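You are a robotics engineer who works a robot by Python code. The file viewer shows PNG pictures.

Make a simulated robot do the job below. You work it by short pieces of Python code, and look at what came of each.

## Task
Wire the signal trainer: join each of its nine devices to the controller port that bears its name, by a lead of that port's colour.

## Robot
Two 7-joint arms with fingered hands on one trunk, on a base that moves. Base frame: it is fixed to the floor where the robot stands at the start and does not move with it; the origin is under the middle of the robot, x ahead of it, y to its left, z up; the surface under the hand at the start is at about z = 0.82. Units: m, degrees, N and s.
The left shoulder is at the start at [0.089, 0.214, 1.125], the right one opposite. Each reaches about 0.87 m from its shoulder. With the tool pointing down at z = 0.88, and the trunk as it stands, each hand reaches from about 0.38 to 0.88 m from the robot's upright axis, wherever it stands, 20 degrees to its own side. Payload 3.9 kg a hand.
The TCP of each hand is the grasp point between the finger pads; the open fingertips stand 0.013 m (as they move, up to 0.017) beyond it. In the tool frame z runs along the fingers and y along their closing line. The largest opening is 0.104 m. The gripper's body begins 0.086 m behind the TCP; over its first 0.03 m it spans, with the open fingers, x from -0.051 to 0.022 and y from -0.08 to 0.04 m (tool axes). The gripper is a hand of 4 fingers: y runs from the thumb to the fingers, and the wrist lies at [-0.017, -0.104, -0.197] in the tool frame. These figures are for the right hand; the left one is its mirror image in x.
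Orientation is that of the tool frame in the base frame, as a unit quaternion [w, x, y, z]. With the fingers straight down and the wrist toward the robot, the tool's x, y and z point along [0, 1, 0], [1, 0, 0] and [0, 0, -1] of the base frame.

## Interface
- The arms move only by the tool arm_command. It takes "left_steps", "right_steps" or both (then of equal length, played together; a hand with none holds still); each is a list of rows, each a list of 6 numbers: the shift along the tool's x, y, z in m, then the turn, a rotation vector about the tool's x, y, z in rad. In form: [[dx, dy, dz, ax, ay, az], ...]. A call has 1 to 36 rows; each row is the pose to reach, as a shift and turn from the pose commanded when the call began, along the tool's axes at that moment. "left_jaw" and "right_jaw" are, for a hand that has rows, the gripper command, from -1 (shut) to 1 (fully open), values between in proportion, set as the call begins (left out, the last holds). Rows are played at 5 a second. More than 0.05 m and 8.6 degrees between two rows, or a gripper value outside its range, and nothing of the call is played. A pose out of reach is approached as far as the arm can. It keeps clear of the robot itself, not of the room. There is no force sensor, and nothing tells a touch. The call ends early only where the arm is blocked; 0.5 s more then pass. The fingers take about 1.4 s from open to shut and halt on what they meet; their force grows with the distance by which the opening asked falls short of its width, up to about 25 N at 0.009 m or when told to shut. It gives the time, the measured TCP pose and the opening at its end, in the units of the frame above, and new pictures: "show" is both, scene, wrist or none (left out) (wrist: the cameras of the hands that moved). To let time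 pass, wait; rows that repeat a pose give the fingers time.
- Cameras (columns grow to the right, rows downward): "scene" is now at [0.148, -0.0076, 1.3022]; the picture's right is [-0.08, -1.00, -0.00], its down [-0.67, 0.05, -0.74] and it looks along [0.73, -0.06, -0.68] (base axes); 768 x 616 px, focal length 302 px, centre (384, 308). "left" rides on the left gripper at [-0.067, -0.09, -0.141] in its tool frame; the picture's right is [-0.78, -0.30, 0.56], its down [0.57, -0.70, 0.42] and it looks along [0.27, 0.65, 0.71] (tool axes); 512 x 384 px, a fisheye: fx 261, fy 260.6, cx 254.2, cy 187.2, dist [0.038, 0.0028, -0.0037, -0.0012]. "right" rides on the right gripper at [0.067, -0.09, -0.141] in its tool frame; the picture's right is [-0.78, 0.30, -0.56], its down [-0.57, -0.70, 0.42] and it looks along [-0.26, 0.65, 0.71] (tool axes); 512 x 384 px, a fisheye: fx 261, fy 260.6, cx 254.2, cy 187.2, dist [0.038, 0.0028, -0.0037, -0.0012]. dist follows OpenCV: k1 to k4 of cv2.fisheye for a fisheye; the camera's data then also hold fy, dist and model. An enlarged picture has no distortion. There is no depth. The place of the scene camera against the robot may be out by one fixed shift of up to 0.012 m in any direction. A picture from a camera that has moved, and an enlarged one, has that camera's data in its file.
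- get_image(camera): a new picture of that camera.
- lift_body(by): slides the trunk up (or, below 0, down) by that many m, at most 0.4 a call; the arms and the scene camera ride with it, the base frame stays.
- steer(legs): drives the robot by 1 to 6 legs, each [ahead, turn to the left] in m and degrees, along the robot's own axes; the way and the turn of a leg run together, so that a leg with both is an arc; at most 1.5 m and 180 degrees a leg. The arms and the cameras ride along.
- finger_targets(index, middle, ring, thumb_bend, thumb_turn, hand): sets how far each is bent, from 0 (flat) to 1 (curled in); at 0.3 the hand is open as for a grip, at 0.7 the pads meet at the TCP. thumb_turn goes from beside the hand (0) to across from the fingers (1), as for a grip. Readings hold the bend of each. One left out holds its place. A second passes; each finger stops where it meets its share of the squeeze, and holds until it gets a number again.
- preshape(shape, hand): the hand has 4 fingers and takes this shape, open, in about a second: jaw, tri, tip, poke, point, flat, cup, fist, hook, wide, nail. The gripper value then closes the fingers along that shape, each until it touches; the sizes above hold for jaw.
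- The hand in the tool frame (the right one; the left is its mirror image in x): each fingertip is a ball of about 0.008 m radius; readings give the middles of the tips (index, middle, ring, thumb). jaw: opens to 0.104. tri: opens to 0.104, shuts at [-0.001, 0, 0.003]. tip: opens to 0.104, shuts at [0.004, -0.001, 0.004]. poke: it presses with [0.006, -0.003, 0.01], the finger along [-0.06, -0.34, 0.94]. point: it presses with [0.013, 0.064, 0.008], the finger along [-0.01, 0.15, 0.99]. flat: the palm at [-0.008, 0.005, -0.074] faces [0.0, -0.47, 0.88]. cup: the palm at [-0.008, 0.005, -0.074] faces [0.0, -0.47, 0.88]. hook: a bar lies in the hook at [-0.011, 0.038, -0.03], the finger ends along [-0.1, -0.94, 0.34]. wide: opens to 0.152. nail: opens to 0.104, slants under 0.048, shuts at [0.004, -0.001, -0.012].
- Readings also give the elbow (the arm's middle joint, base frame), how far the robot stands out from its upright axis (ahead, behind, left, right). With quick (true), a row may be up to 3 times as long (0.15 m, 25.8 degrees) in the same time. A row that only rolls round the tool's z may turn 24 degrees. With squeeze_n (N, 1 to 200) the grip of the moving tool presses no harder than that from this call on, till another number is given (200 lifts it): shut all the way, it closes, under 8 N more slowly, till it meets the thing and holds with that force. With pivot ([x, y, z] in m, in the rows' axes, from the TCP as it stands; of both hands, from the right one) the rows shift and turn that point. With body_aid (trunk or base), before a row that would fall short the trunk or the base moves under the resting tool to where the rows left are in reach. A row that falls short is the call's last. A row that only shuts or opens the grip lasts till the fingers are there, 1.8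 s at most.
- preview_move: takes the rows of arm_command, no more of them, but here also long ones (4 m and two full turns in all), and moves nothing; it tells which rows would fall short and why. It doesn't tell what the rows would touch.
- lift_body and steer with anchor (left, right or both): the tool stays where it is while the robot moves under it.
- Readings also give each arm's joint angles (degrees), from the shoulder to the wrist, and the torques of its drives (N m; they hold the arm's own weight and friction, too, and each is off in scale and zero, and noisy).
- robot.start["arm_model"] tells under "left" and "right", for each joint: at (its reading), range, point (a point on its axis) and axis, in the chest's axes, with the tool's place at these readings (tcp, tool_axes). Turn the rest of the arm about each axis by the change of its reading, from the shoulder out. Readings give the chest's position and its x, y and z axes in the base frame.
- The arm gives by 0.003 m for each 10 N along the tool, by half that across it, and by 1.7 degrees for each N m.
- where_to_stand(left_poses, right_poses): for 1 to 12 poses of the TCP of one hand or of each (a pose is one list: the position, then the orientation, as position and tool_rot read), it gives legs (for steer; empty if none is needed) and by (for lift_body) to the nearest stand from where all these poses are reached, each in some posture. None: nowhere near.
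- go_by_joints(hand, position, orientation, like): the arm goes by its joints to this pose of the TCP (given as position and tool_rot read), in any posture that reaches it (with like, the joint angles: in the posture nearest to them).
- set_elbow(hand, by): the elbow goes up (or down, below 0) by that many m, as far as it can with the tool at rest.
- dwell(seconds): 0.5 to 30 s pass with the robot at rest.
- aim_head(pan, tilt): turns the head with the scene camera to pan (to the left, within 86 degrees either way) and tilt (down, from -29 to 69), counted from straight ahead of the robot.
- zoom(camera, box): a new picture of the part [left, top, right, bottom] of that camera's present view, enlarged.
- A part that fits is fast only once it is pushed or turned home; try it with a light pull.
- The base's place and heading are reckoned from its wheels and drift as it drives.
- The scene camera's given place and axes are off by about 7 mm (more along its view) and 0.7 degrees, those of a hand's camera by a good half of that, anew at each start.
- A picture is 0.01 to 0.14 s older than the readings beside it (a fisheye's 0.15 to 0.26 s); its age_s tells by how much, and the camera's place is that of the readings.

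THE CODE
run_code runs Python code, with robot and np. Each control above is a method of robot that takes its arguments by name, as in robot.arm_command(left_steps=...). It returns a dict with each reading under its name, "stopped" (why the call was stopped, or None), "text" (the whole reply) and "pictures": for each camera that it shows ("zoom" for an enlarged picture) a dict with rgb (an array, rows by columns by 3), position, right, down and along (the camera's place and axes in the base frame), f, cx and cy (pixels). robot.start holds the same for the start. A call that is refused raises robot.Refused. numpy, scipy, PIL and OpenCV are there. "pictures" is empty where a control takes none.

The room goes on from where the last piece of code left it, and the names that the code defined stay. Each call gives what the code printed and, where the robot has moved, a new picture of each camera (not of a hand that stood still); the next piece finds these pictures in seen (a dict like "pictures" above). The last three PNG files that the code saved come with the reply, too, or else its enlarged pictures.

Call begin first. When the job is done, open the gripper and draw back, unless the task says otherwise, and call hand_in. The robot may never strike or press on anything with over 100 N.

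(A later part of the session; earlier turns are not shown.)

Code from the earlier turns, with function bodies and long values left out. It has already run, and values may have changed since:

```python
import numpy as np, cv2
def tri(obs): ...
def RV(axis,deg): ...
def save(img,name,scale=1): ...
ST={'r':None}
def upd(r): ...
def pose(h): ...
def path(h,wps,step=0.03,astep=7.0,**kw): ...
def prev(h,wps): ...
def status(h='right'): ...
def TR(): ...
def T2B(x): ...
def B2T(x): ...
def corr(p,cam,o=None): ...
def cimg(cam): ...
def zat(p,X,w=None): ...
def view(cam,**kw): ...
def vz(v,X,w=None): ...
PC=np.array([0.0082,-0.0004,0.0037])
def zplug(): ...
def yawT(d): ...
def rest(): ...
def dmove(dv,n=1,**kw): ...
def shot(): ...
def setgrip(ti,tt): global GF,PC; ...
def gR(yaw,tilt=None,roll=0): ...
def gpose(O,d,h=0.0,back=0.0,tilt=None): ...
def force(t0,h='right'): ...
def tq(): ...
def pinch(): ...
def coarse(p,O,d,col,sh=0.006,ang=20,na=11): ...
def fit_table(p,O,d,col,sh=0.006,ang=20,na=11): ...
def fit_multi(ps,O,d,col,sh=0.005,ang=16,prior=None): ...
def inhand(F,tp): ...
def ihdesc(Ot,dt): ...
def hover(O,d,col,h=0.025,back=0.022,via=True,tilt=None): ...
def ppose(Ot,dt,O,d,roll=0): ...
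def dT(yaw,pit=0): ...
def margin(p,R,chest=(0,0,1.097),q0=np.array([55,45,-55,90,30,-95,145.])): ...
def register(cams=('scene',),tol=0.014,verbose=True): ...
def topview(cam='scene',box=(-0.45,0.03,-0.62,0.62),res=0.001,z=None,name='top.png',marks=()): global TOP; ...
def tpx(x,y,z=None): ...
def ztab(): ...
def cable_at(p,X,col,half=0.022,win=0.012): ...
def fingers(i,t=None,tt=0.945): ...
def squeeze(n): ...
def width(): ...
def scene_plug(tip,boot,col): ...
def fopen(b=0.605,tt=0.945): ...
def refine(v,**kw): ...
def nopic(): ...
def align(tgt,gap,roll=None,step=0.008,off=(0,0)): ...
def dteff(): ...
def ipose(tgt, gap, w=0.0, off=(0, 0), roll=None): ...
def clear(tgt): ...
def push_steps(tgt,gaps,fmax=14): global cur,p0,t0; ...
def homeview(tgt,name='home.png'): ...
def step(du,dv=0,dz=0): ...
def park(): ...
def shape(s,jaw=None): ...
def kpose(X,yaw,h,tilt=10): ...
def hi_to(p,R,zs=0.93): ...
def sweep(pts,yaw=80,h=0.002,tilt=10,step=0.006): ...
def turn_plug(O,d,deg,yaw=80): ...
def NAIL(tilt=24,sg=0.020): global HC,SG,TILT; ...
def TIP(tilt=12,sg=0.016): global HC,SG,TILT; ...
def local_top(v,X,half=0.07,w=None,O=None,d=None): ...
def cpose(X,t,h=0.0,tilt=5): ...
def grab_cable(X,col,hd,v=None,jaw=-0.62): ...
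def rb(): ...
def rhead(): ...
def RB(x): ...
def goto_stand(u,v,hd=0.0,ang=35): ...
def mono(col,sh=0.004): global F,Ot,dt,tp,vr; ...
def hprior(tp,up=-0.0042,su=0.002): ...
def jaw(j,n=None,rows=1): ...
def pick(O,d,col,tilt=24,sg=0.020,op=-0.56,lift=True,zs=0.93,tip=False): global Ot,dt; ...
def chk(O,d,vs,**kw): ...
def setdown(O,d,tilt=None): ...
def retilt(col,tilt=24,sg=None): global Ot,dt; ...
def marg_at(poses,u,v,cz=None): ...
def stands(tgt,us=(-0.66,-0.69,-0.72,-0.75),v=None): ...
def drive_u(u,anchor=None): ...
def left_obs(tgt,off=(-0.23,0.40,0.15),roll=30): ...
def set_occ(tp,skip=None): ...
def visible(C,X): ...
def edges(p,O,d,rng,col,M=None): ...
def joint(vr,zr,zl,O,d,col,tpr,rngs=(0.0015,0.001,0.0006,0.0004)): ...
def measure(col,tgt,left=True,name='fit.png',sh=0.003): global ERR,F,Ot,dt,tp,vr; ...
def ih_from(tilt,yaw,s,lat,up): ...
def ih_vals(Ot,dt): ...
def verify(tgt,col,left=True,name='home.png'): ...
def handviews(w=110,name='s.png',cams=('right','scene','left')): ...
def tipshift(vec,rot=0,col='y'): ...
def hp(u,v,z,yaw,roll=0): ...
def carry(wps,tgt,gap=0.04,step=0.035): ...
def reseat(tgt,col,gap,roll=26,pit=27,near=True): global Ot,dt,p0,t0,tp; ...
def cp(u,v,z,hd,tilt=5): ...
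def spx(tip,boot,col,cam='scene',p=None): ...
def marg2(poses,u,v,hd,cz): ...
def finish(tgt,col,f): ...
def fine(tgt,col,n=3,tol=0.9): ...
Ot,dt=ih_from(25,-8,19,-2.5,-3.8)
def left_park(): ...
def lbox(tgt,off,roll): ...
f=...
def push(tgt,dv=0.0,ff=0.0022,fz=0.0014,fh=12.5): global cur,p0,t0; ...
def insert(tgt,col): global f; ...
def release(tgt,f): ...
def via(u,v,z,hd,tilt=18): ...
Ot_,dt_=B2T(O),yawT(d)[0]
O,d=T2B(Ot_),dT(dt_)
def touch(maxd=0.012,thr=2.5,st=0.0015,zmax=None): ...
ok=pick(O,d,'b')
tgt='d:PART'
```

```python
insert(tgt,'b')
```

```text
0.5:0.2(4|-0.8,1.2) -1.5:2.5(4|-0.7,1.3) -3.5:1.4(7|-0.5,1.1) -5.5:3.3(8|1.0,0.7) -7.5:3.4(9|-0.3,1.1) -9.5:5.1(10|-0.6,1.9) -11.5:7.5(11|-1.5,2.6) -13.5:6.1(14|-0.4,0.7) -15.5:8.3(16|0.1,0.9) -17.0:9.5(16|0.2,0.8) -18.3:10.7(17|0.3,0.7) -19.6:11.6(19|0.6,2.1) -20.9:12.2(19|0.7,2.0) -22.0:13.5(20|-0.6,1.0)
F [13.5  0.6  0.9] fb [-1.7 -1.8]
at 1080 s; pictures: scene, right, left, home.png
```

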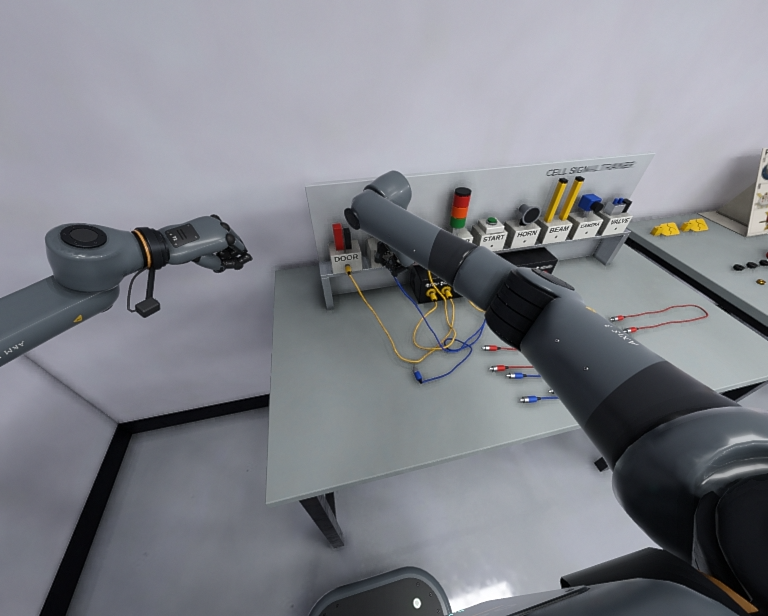

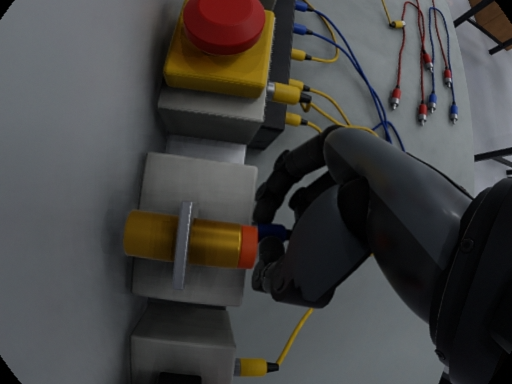

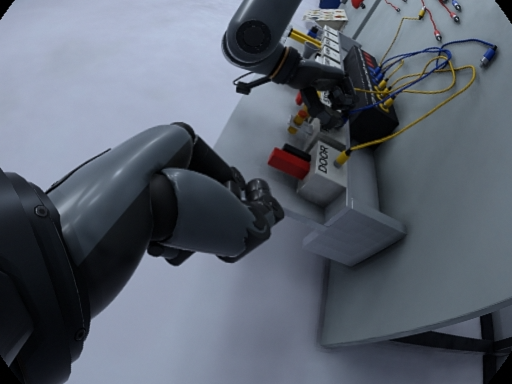

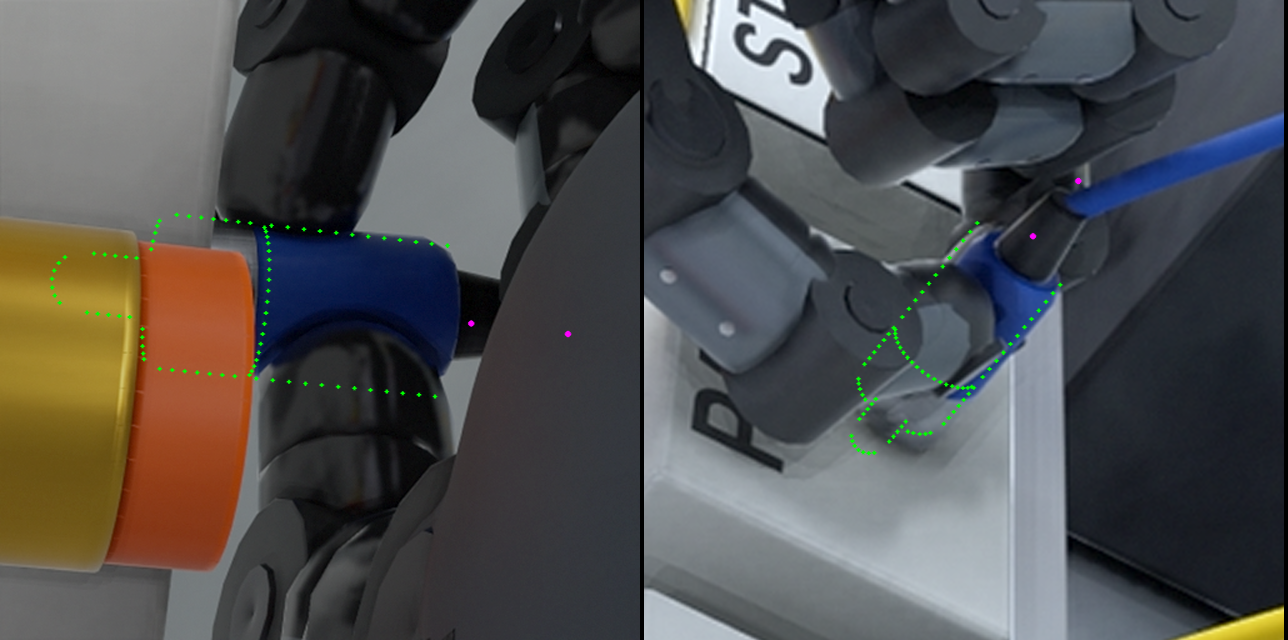

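```python
release(tgt,f); verify(tgt,'b')
p,R=pose('right'); path('right',[(p-dT(0)*0.05+[0,0,0.06],RV([0,0,1],20)@R)],step=0.02); left_park(); via(-0.2,0.1,1.16,55); via(-0.26,-0.05,1.19,70,22); upd(robot.lift_body(by=-0.11)); ROLL=25
upd(robot.aim_head(pan=-22,tilt=42)); rest(); register(); topview(box=(-0.42,0.03,-0.42,0.58),res=0.0008); status(); print(ST['r']['stands out'])
```

```text
eased [ 5.  -0.2 -0.9]
VERIFY d:PART [-0.79 -0.25 -0.14] (2.3, 1.5) 91 114
reg [10] [-0.6 -0.3  0.1] cost 0.1 robot [-0.7289  0.4715] 0.5
right p [0.5857, -0.2205, 1.0812] q [-0.104, 0.925, 0.328, 0.159] w 0.0226 J [-7.1, 72.7, 42.8, 111.2, 75.4, -92.3, 48.7] elbow [0.2102, -0.0925, 1.0485] chest [0.2779, 0.4138, 1.1162]
[0.523, 0.237, 0.574, 0.614]
at 1098 s; pictures: scene, right, left, home.png, top.png
```

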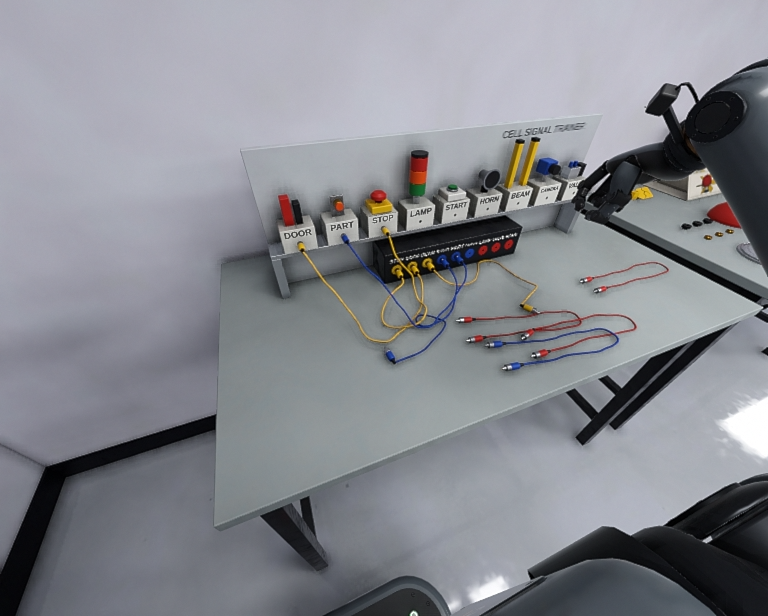

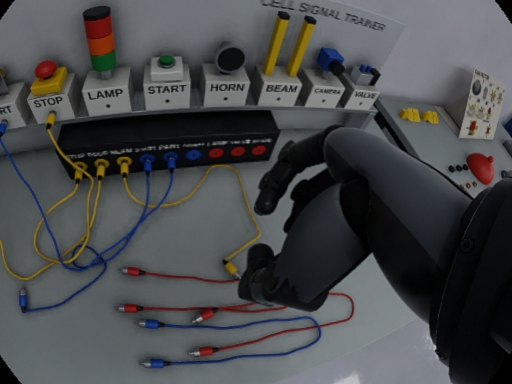

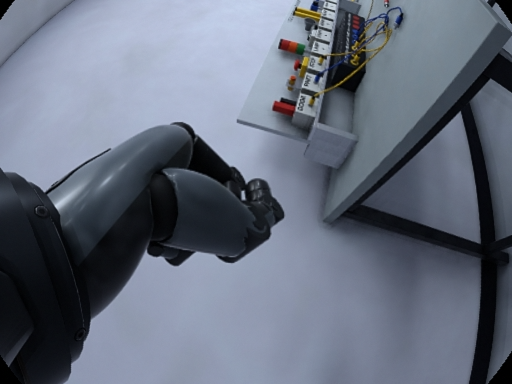

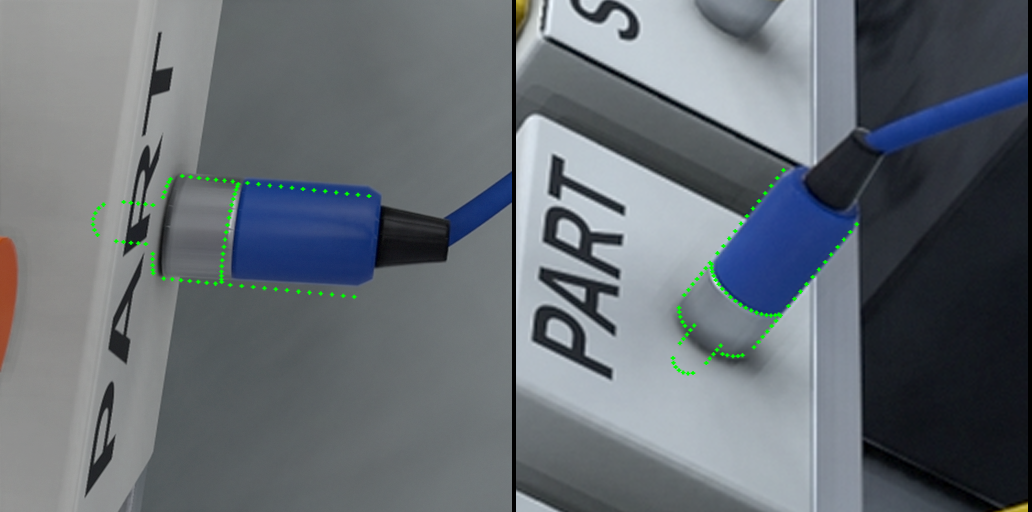

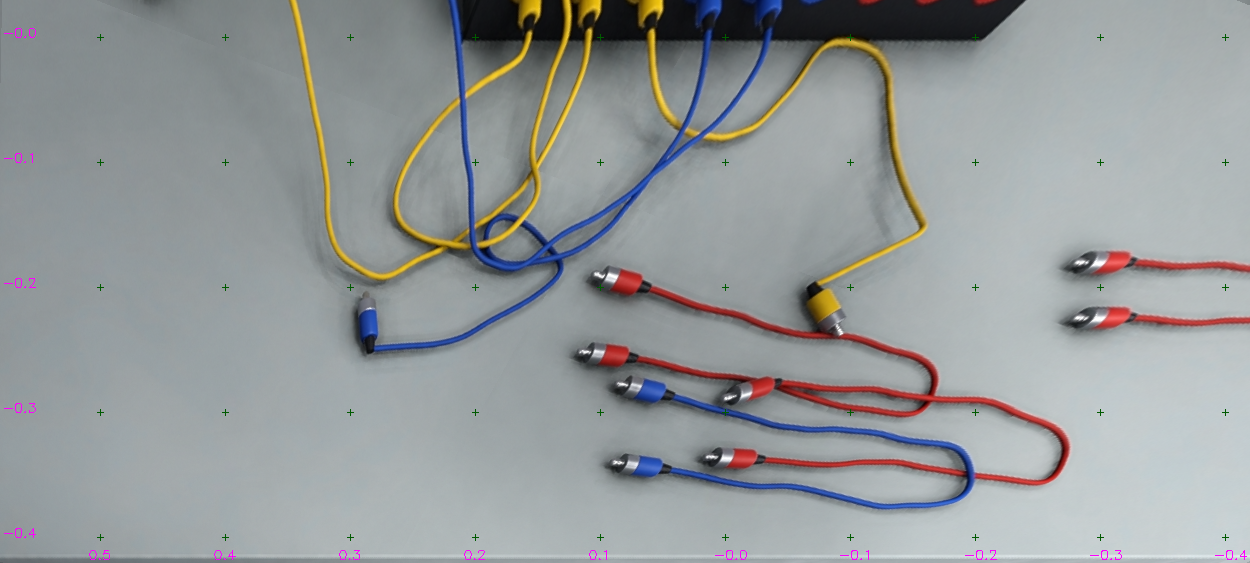

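```python
O,d,z,vs=scene_plug((366,290),(370,352),'b'); S2=(B2T(O),yawT(d)[0]); NAIL(); chk(O,d,vs)
O,d,z,vs=scene_plug((612,463),(671,468),'b'); S3=(B2T(O),yawT(d)[0])
def SP(S): return T2B(S[0]),dT(S[1])
for cz in (1.115,1.2):
  for u in (-0.73,-0.78,-0.83,-0.88):
    out=[]
    for S,tl in ((S2,24),(S2,12),(S3,12)):
        NAIL(tl); O,d=SP(S); out.append(marg2([gpose(O,d,0.05,0.015),gpose(O,d)],u,0.4715,0,cz)[0])
    print(cz,u,out)
```

```text
scene plug [-0.2151  0.2881  0.826 ] (5.0, 0.2) 79 79 88
scene plug [-0.3417  0.0852  0.8259] (82.3, 0.1) 77 79 88
1.115 -0.73 [[(-1, 132), (-1, 124)], [(-1, 126), (-1, 119)], [(6, 137), (8, 135)]]
1.115 -0.78 [[(-1, 122), (-1, 114)], [(-1, 115), (-1, 109)], [(8, 135), (12, 131)]]
1.115 -0.83 [[(-1, 111), (0, 102)], [(0, 105), (0, 98)], [(15, 128), (18, 125)]]
1.115 -0.88 [[(0, 100), (6, 89)], [(3, 92), (4, 84)], [(25, 118), (26, 117)]]
1.2 -0.73 [[(-1, 123), (0, 112)], [(-1, 119), (-1, 110)], [(15, 128), (21, 122)]]
1.2 -0.78 [[(-1, 113), (6, 94)], [(-1, 109), (0, 100)], [(18, 125), (23, 120)]]
1.2 -0.83 [[(0, 100), (8, 85)], [(0, 99), (6, 88)], [(23, 120), (28, 115)]]
1.2 -0.88 [[(4, 84), (15, 69)], [(3, 86), (12, 72)], [(31, 112), (35, 108)]]
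at 1098 s; pictures: chk.png
```

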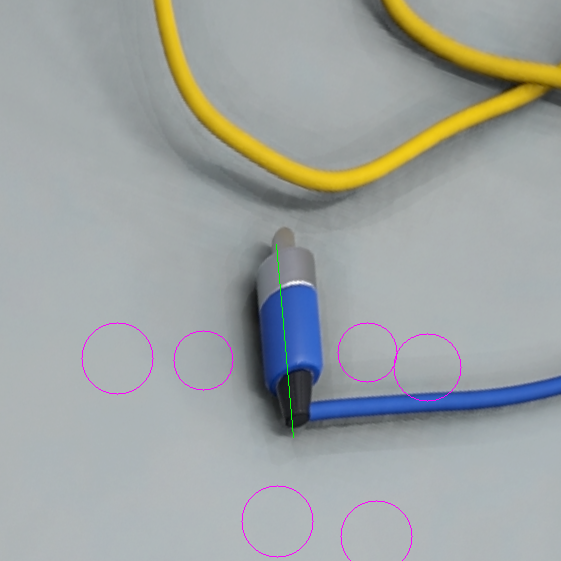

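```python
upd(robot.lift_body(by=0.09)); drive_u(-0.905); O,d=SP(S2); vs=view('scene'); F=fit_table(vz(vs,O),O,d,'b',0.005,12,9); O,d=F['O'],F['d']; print(B2T(O),yawT(d))
NAIL(20,0.018); via(-0.33,0.15,1.06,35); status()
ok=pick(O,d,'b',tilt=20,sg=0.018,zs=0.90); print(ok); status()
```

```text
reg [10] [ 0.8 -0.1  0.6] cost 0.0 robot [-0.904   0.4698] 0.4
[-0.2154  0.2881  0.826 ] (5.1, 0.0)
right p [0.5735, -0.0081, 1.0594] q [-0.043, 0.987, 0.037, 0.15] w 0.0226 J [36.8, 73.1, -31.3, 122.8, 46.3, -102.2, 120.8] elbow [0.1783, -0.0547, 1.1619] chest [0.1046, 0.4612, 1.2067]
hover e [0. 0. 0. 0. 0. 0.] 0 plug [-0.2151  0.2871  0.825 ] (4.6, -0.7) 66 71 75 moved [ 0.  -1.  -0.9]
touch [-0.2327  0.2862  0.8297] [ 1.8  0.4 -3. ] above axis 3.7
shut 27.2
inhand tilt 20.6 yaw -7.2 s 18.3 lat -3.1 up -2.8 49 60 [53] w 23.6 
True
right p [0.7042, 0.0968, 0.8305] q [-0.002, 0.959, -0.224, 0.172] w 0.0062 J [51.9, 25.6, -60.9, 68.0, 27.2, -100.0, 154.9] elbow [0.3402, 0.0993, 1.0609] chest [0.1056, 0.4607, 1.2064]
at 1113 s; pictures: scene, right, left, pick.png
```

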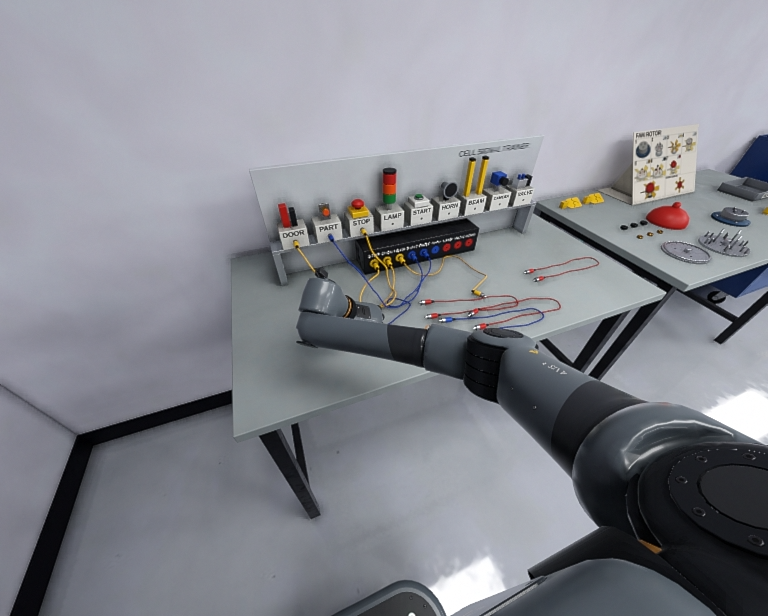

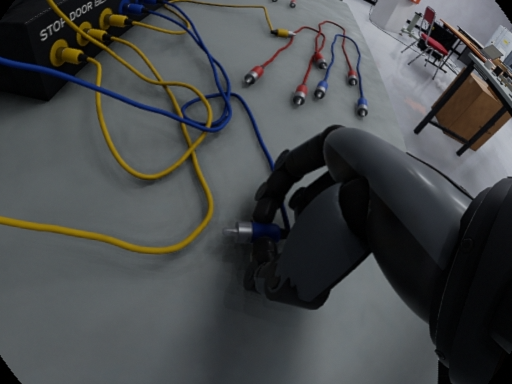

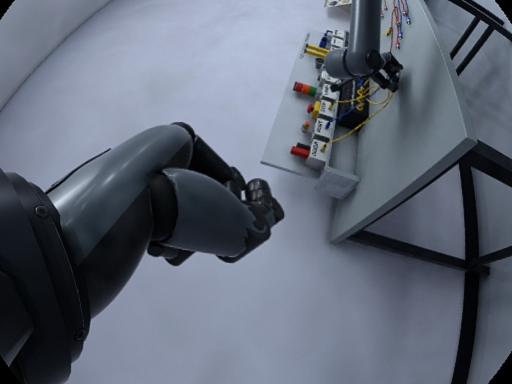

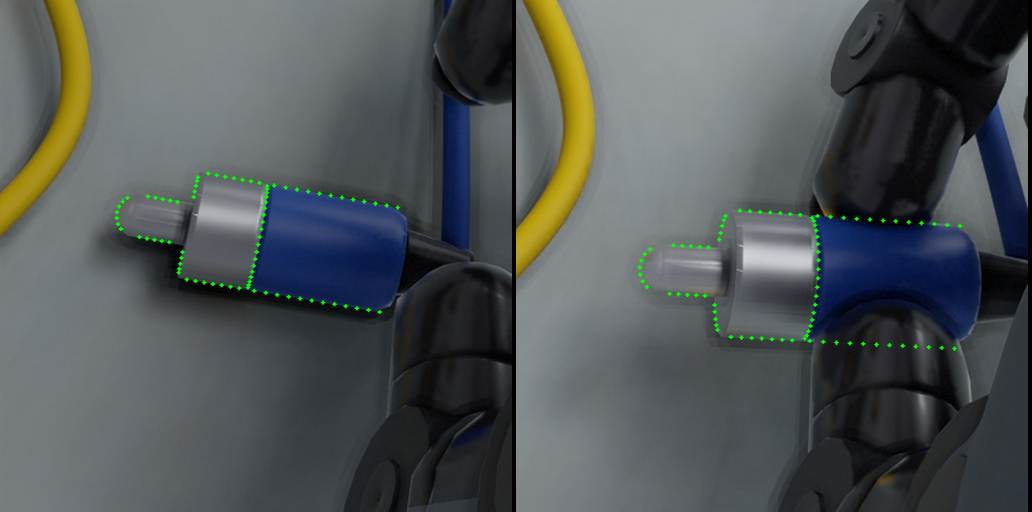

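```python
def putdown(u,v,hd):
    O=T2B((u,v,zplug())); d=dT(hd); r=path('right',[ppose(Ot,dt,O+[0,0,0.025],d)],step=0.02,astep=6)
    if r.get('bad'): raise RuntimeError('path')
    setdown(O,d); jaw(-0.56); dmove([0,0,0.015],2); dmove(np.array([0,0,0.04])-d*0.015,2); rest()
putdown(-0.25,0.345,82)
dmove([0,0,0.08],2); O,d=SP(S3); NAIL(12,0.020); vs=view('scene'); F=fit_table(vz(vs,O),O,d,'b',0.005,12,9); O,d=F['O'],F['d']; print(B2T(O),yawT(d),F['inl']); chk(O,d,vs)
```

```text
setdown [-0.2498  0.3263  0.8303] [ 3.8 -0.  -3.1]
[-0.3419  0.0852  0.8259] (82.4, -0.2) 70
at 1124 s; pictures: scene, right, chk.png
```

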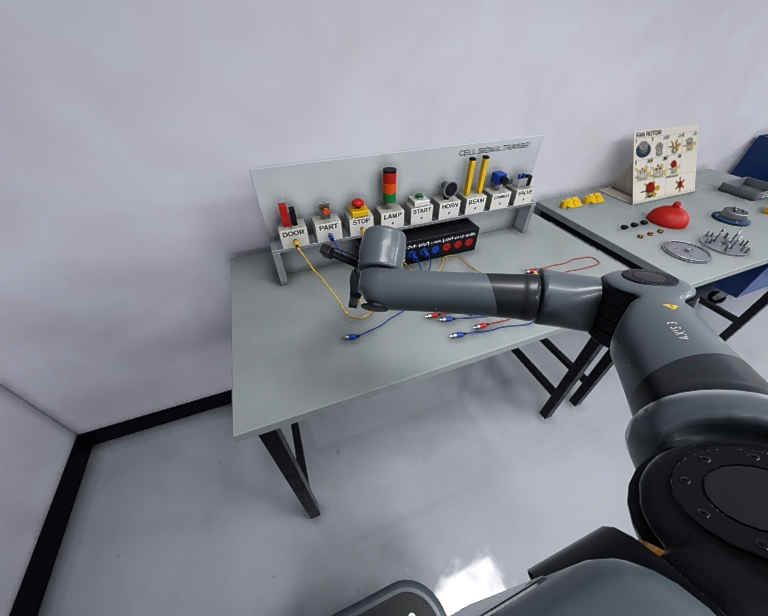

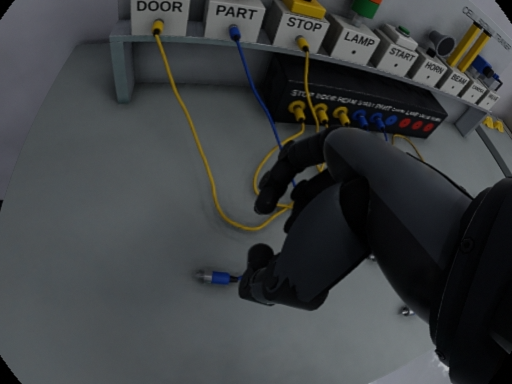

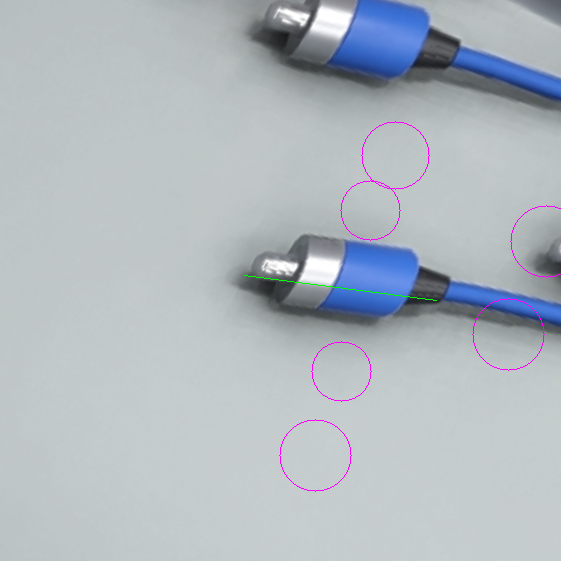

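```python
NAIL(24)
def marg3(poses,u,v,cz,hd=0):
    c=T2B((u,v,0)); C=RV([0,0,1],hd)@TR(); best=(-2,None)
    for q0 in ([55,45,-55,90,45,-90,145.],[20,60,-20,90,60,-70,0.],[20,60,-20,80,30,-80,-130.]):
        q=np.array(q0); ms=[]
        for p,R in poses:
            m,q=margin(C.T@(p-c),C.T@R,chest=(0,0,cz),q0=q); ms.append(m)
        if min(ms)>best[0]: best=(min(ms),q)
    return best
for cz in (1.115,1.25):
  for (pu,pv) in ((-0.35,-0.3),(-0.15,-0.35),(-0.3,0.0)):
    print(cz,pu,pv,[(hd,int(b[0]),int(b[1][6])) for hd in range(0,360,30) for b in [marg3([gpose(T2B((pu,pv,0)),dT(hd),0.06),gpose(T2B((pu,pv,0)),dT(hd))],-0.8,0.1,cz)]])
```

```text
1.115 -0.35 -0.3 [(0, 3, 128), (30, 5, 76), (60, 6, 60), (90, 18, 29), (120, 34, -4), (150, 36, -34), (180, 23, -60), (210, 16, -83), (240, 13, -102), (270, 13, -118), (300, 14, -133), (330, 8, -152)]
1.115 -0.15 -0.35 [(0, 21, 144), (30, 40, 109), (60, 48, -122), (90, 58, 22), (120, 29, -30), (150, -1, -57), (180, -1, -79), (210, -1, 171), (240, -1, 171), (270, -1, 171), (300, 6, 165), (330, 17, 122)]
1.115 -0.3 0.0 [(0, 19, -145), (30, 4, -161), (60, 12, 79), (90, 8, 73), (120, 16, 47), (150, 30, 7), (180, 39, -25), (210, 25, -52), (240, 16, -77), (270, 13, -98), (300, 15, -116), (330, 20, -131)]
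1.25 -0.35 -0.3 [(0, 23, 115), (30, 19, 91), (60, 20, 69), (90, 30, 76), (120, 43, -16), (150, 54, 102), (180, 29, -71), (210, 23, -92), (240, 21, -108), (270, 22, -121), (300, 24, -132), (330, 19, -146)]
1.25 -0.15 -0.35 [(0, 31, 113), (30, 48, 91), (60, 60, 65), (90, 52, 6), (120, -1, -42), (150, -1, -63), (180, -1, -84), (210, -1, 171), (240, -1, 171), (270, -1, 171), (300, -1, 171), (330, 22, 139)]
1.25 -0.3 0.0 [(0, 27, -142), (30, 19, 118), (60, 25, 95), (90, 22, 74), (120, 28, 38), (150, 40, -4), (180, 45, -37), (210, 31, -64), (240, 21, -88), (270, 18, -106), (300, 20, -120), (330, 25, -131)]
at 1124 s; pictures: none, as the robot has not moved
```

```python
def sidestep(u,v):
    x=rb(); h=rhead(); du,dv=u-x[0],v-x[1]; a=np.degrees(np.arctan2(dv,du)); L=np.hypot(du,dv)
    r=upd(robot.steer(legs=[[0,float(a-h)],[float(L),0],[0,float(-a)]])); rest(); return r
via(-0.36,0.15,1.14,70,20); sidestep(-0.82,0.22); upd(robot.aim_head(pan=-12,tilt=46)); register(tol=0.03); register(); park(); topview(box=(-0.42,0.03,-0.6,0.45),res=0.0008)
```

```text
reg [9] [-5.7 -0.9 -2.4] cost 0.1 robot [-0.8236  0.2238] 0.2
reg [9] [-0.   0.   0.1] cost 0.1 robot [-0.8235  0.2239] 0.1
reg [9] [-0.  0. -0.] cost 0.1 robot [-0.8235  0.2239] 0.1
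at 1139 s; pictures: scene, right, left, top.png
```

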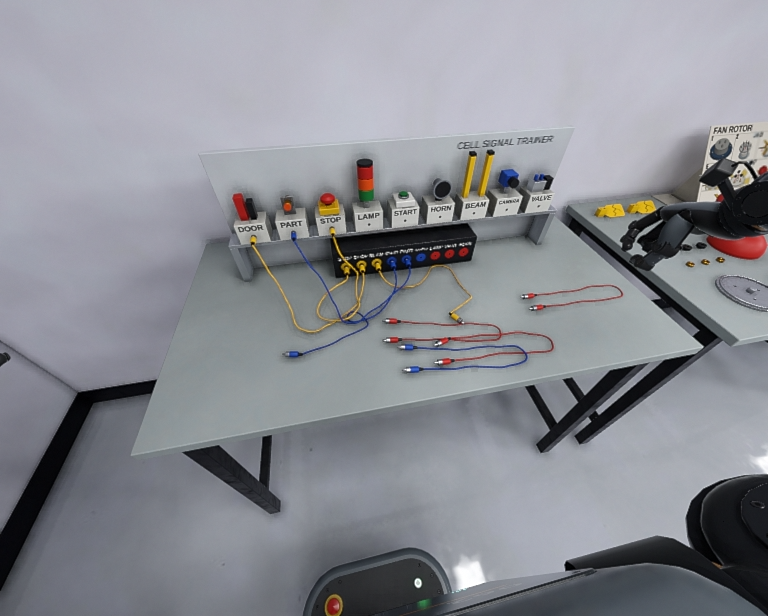

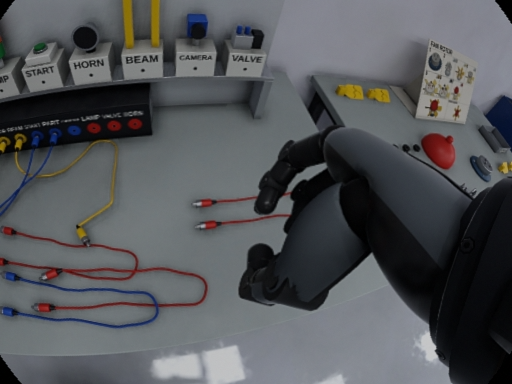

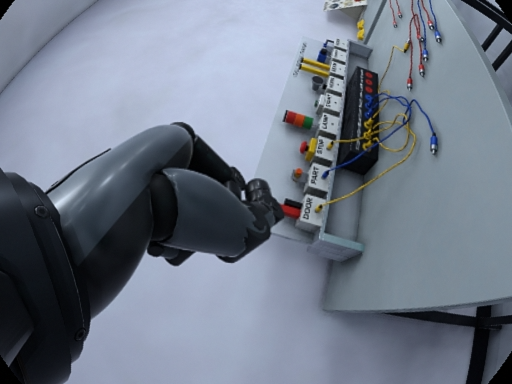

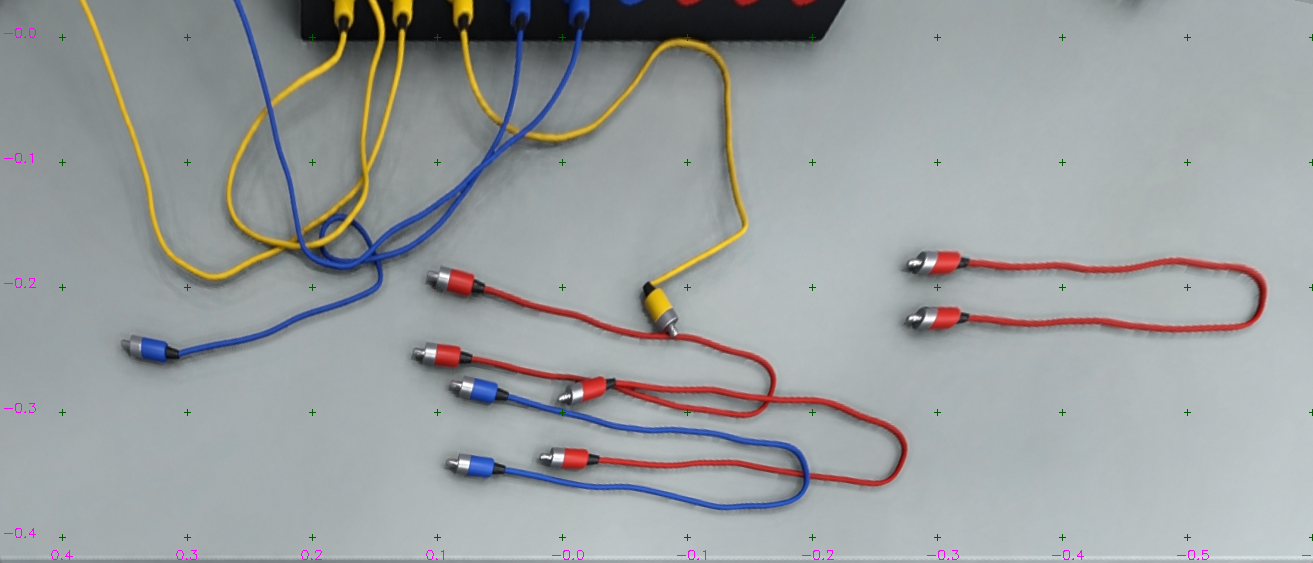

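```python
O,d,z,vs=scene_plug((676,338),(647,284),'y'); NAIL(20,0.023); chk(O,d,vs); SY=(B2T(O),yawT(d)[0]); status()
for u in (-0.82,-0.76,-0.72):
    print(u,marg3([gpose(O,d,0.06),gpose(O,d)],u,0.224,1.2),[int(marg3([gpose(T2B((-0.12,-0.37,0)),dT(h),0.04),gpose(T2B((-0.12,-0.37,0)),dT(h))],u,0.224,1.15)[0]) for h in (-30,0,30,60,90,120,150)])
```

```text
scene plug [-0.2326 -0.0843  0.8259] (-149.5, 0.1) 67 84 93
right p [0.426, -0.4323, 1.077] q [-0.104, 0.925, 0.329, 0.157] w 0.0229 J [48.2, 132.3, -64.5, 119.8, 109.0, -32.4, 47.9] elbow [0.0094, -0.2522, 1.3638] chest [0.1148, 0.1963, 1.2049]
-0.82 (-1, array([100.229 ,   2.0468, 147.    ,  82.2548, -89.084 , -80.2355, 172.    ])) [-1, 36, 49, 32, -1, -1, -1]
-0.76 (np.float64(20.951653764848615), array([ 59.9158,  47.3799, -66.9154,  53.4144, 114.6223, -92.512 , -86.3665])) [20, 30, 53, 61, -1, -1, -1]
-0.72 (np.float64(25.15337931959634), array([ 55.0527,  57.342 , -66.4307,  71.2839, 115.9685, -87.7157, -80.7258])) [15, 28, 51, 65, 42, -1, -1]
at 1139 s; pictures: chk.png
```

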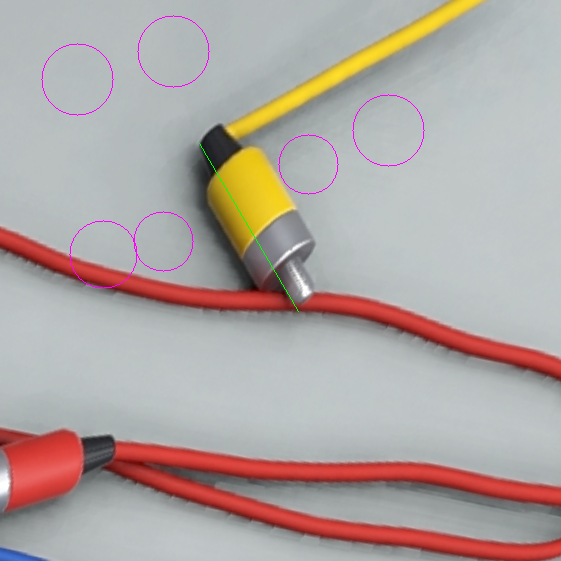

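```python
O,d,z,vs=scene_plug((445,463),(505,468),'b'); via(-0.28,-0.05,1.05,80,14)
ok=pick(O,d,'b',tilt=12,sg=0.020); print(ok)
if ok:
    On=O+dT(85)*0.05+dT(0)*0.005; path('right',[ppose(Ot,dt,On+[0,0,0.016],dT(85))],step=0.012); setdown(On,dT(85)); ok=retilt('b',24,0.0205); print(ok)
```

```text
scene plug [-0.3419  0.0849  0.8259] (81.6, -1.2) 78 83 95
hover e [-1.2  1.2 -0.3 -1.3  1.   1.1] 7 plug [-0.3419  0.0849  0.8264] (81.8, -0.8) 71 77 82 moved [-0.  -0.1  0.5]
touch [-0.3445  0.0637  0.8281] [ 1.   0.1 -3.8] above axis 2.1
shut 27.8
inhand tilt 12.7 yaw -6.6 s 20.7 lat -2.8 up -2.2 64 66 [58] w 26.4 
True
setdown [-0.3309  0.1133  0.8282] [-0.3  0.2 -4. ]
touch [ 2.5  1.2 -2.5] above axis 2.8
inhand tilt 23.0 yaw -3.9 s 20.5 lat -0.1 up -5.3 52 64 [62] w 23.7 
True
at 1167 s; pictures: scene, right, pick.png
```

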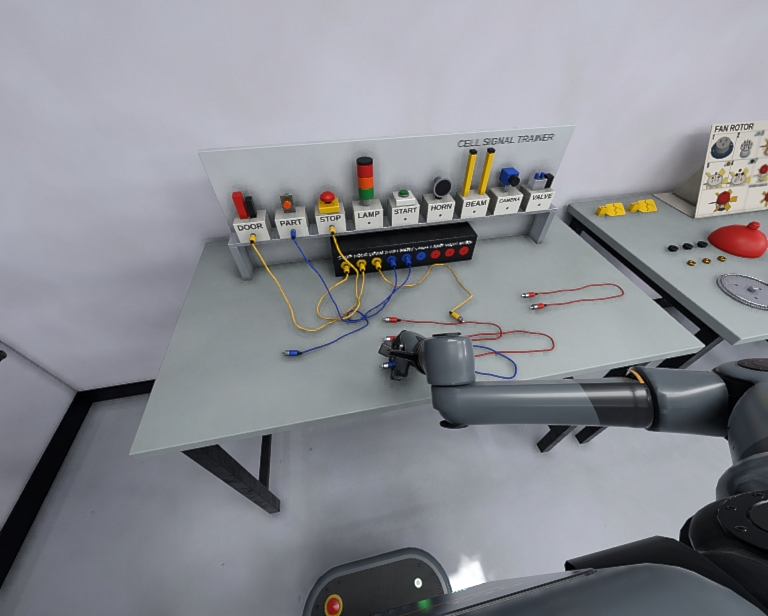

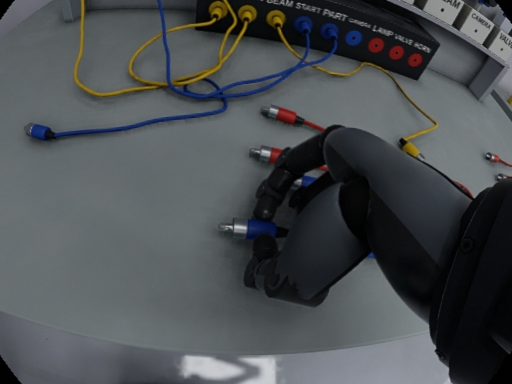

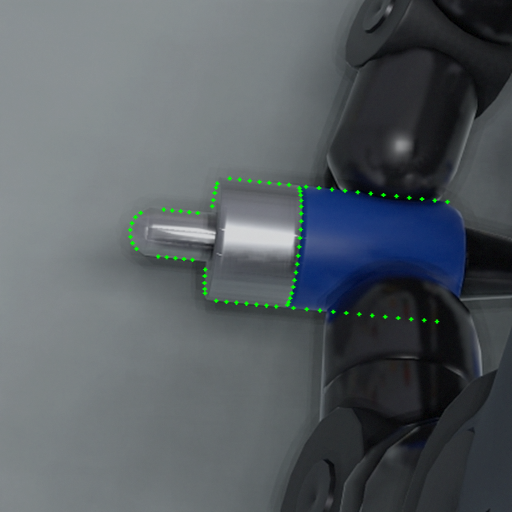

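```python
W=[hp(-0.33,0.11,0.91,85),hp(-0.315,0.04,1.02,85),hp(-0.30,-0.01,1.11,85)]; print(prev('right',W)[:150]); path('right',W,step=0.02)
upd(robot.lift_body(by=0.12)); path('right',[hp(-0.29,0.04,1.27,85)],step=0.02); upd(robot.lift_body(by=0.13)); upd(robot.dwell(seconds=1.5)); print(width(),pinch())
```

```text
every row is in reach
right fingertips at the last pose, as now bent (base frame): [[0.557, -0.194, 1.115], [0.527, -0.215, 1.151], [0.512, -0.229, 1.
23.2 [-0.2922  0.0202  1.4056]
at 1178 s; pictures: scene, right, left
```

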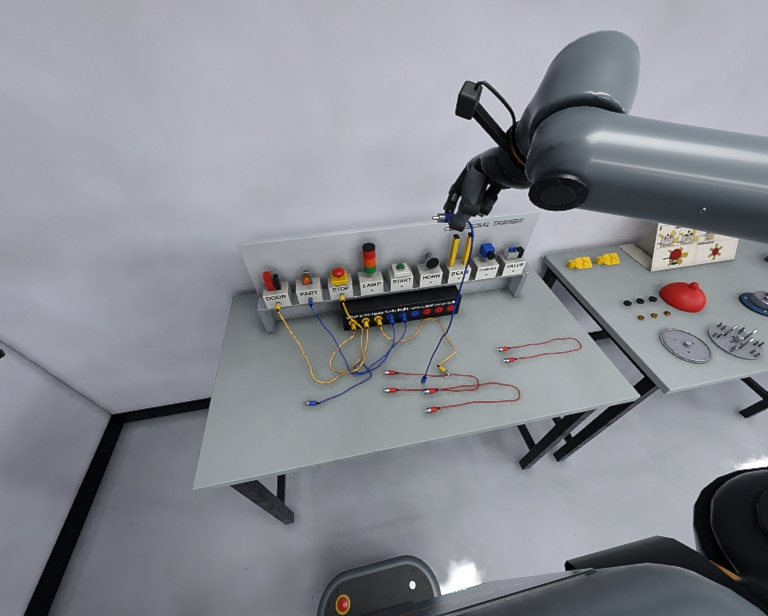

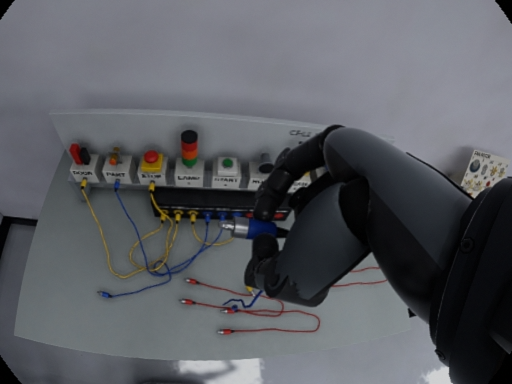

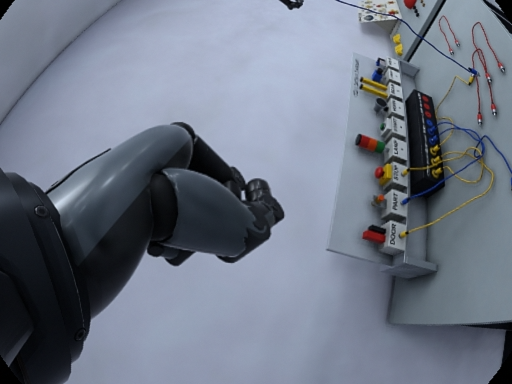

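```python
ps=corr(seen['scene'],'scene'); pl=corr(seen['left'],'left'); X,e=tri([(ps,423,379),(pl,474,73)]); p,R=pose('right'); Bt=B2T(p+R@(Ot-dt*0.0395)); off=B2T(X)-Bt; print(B2T(X),e,Bt,off)
def bp(u,v,z,yaw,roll=0): return ppose(Ot-dt*0.0395,dt,T2B((u,v,z)),dT(yaw),roll)
zt=ztab()+0.025-off[2]; print('touchdown z',zt)
W=[bp(-0.28,-0.05,1.43,75),bp(-0.335,-0.385,1.43,50)]; W2=[bp(-0.335,-0.385,zt-0.005,50),bp(-0.255,-0.305,zt-0.025,45),bp(-0.21,-0.25,zt-0.07,40)]
print(prev('right',W+W2)[:200])
path('right',W,step=0.018,astep=4); upd(robot.dwell(seconds=4)); path('right',W2[:1],step=0.012); path('right',W2[1:],step=0.025,astep=4); rest()
ps=cimg('scene'); save(zat(ps,T2B((-0.3,-0.33,0.83)),150)['rgb'],'a.png')
```

```text
[-0.275   0.0105  0.8926] [0.0005 0.0005] [-0.2939  0.0013  1.4003] [ 0.0189  0.0092 -0.5077]
touchdown z 1.351691540246563
every row is in reach
right fingertips at the last pose, as now bent (base frame): [[0.594, -0.43, 1.288], [0.559, -0.425, 1.324], [0.538, -0.424, 1.323], [0.584, -0.409, 1.288]]
at 1197 s; pictures: scene, right, a.png
```

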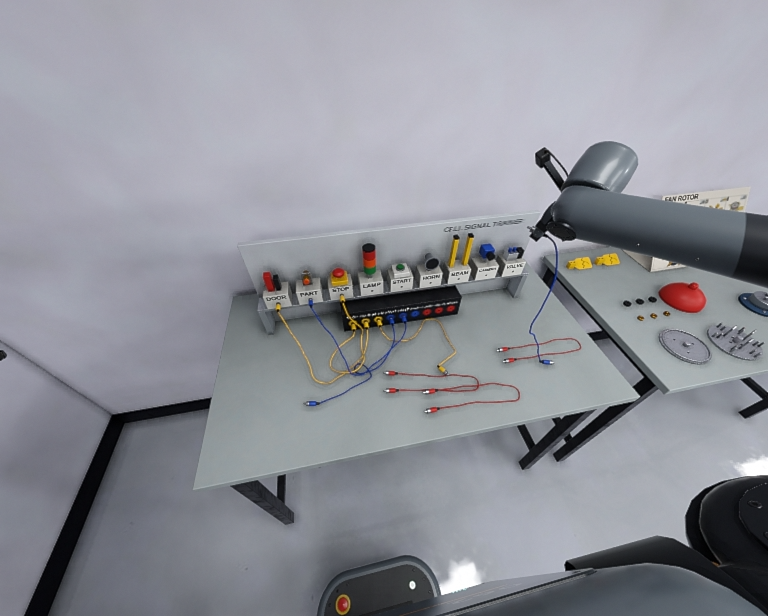

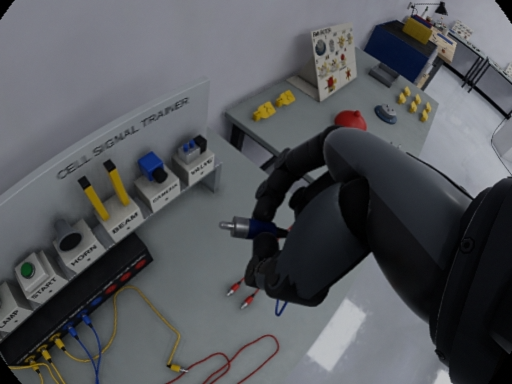

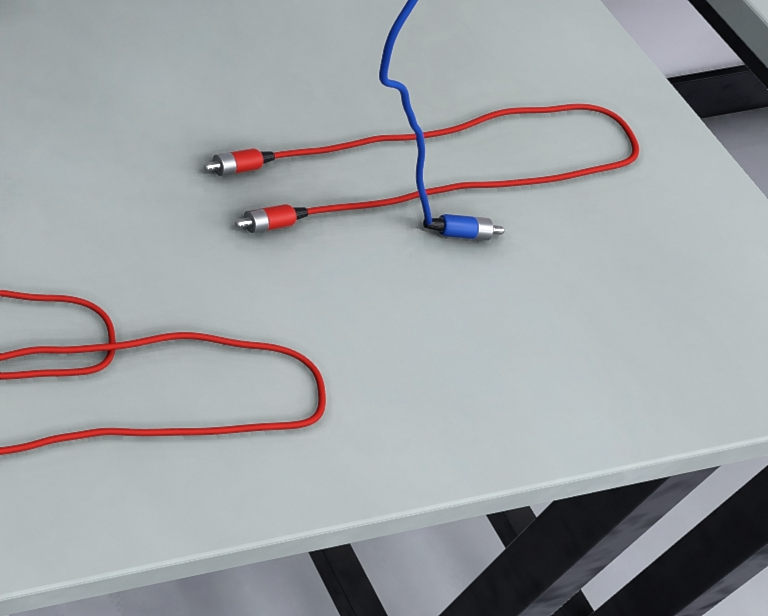

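```python
W=[bp(-0.30,-0.24,zt-0.07,50),bp(-0.335,-0.21,zt-0.10,55)]; print(prev('right',W)[:100]); path('right',W,step=0.02,astep=4); upd(robot.lift_body(by=-0.07)); 
path('right',[bp(-0.33,-0.15,zt-0.19,55)],step=0.02,astep=4); upd(robot.lift_body(by=-0.07)); rest(); print(pinch())
ps=cimg('scene'); save(zat(ps,T2B((-0.3,-0.28,0.83)),170)['rgb'],'a.png')
```

```text
every row is in reach
right fingertips at the last pose, as now bent (base frame): [[0.483, -0.35, 1
[-0.318  -0.1342  1.0963]
at 1204 s; pictures: scene, right, left, a.png
```

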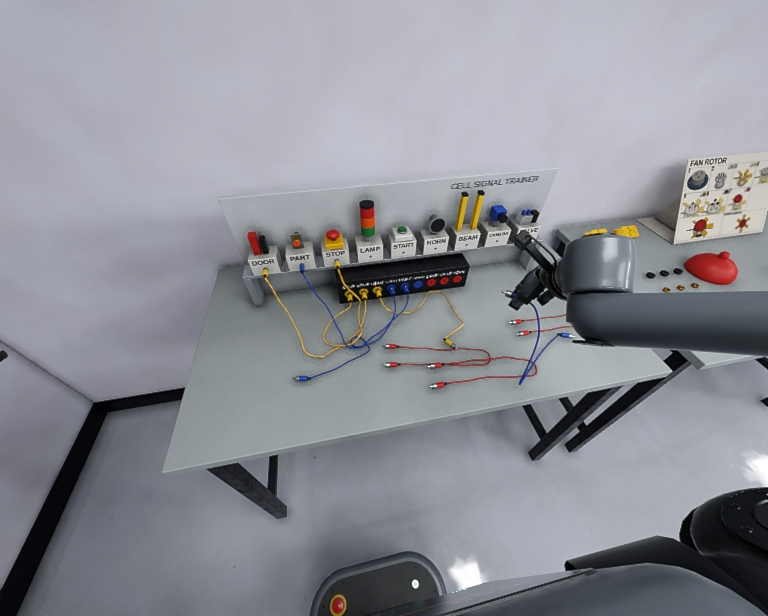

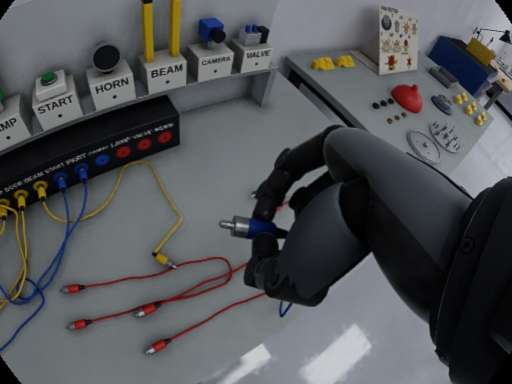

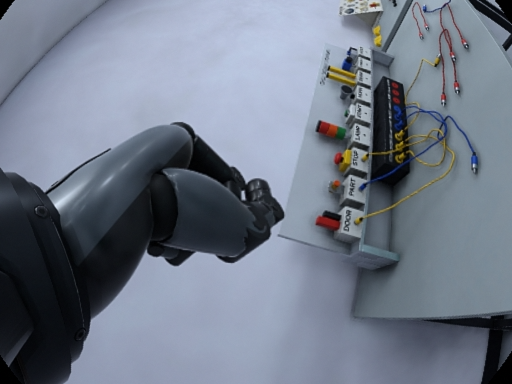

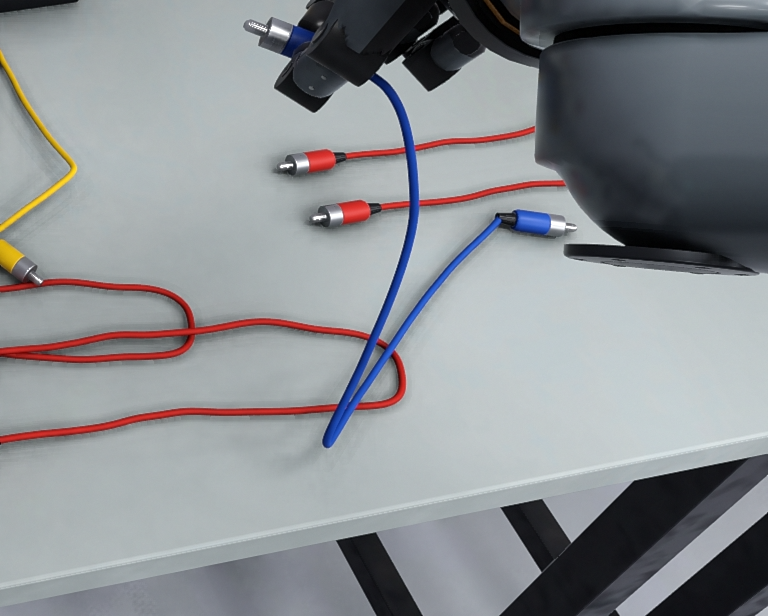

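```python
path('right',[bp(-0.27,-0.09,1.07,30,10)],step=0.025,astep=5); upd(robot.lift_body(by=-0.08)); upd(robot.lift_body(by=-0.11,anchor='right')); drive_u(-0.735); upd(robot.aim_head(pan=-12,tilt=42)); register(); print(pinch()); status()
tgt='p:CAMERA'; ROLL=25; MINP=23; stands(tgt,us=(rb()[0],))
carry([hp(-0.13,-0.045,0.92,4,24)],tgt)
lbox(tgt,(-0.22,0.41,0.15),48); left_obs(tgt,off=(-0.22,0.41,0.15),roll=48); rest(); measure('b',tgt); clear(tgt)
```

```text
reg [6] [0.3 0.2 0.5] cost 0.1 robot [-0.732   0.2257] 0.1
reg [6] [ 0.4 -0.3 -0.1] cost 0.0 robot [-0.7325  0.2258] 0.1
[-0.1648 -0.08    0.9959]
right p [0.6638, -0.2723, 0.9829] q [-0.122, 0.975, -0.063, 0.173] w 0.0069 J [57.0, 86.3, -50.9, 125.0, 68.2, -92.6, 139.9] elbow [0.2617, -0.3515, 1.1575] chest [0.2011, 0.1721, 1.1206]
p:CAMERA -0.7325450699034595 0.23 [(11, 91), (17, 71)]
w 24.5
left box [-0.183  0.222  0.961] [-0.039  0.364  1.128] tcp [-0.07   0.267  0.994]
tilt 14.7 yaw -3.1 s 20.4 lat -0.6 up -4.0 | R (65, 67) L (41, 47) lm 3 3 e [-0.2 -0.5 -0.6] k -0.2% | tip [-40.22  -2.35   5.98] dir (-4.4, 7.5)
cam at home [ 0.0126 -0.044   1.0296] ik (array([ 65.3212,  48.5658, -64.4509,  73.2413,  66.1159, -85.468 , 154.7358]), np.float64(5.555702574916113e-06))
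at 1220 s; pictures: scene, right, left, fit.png
```

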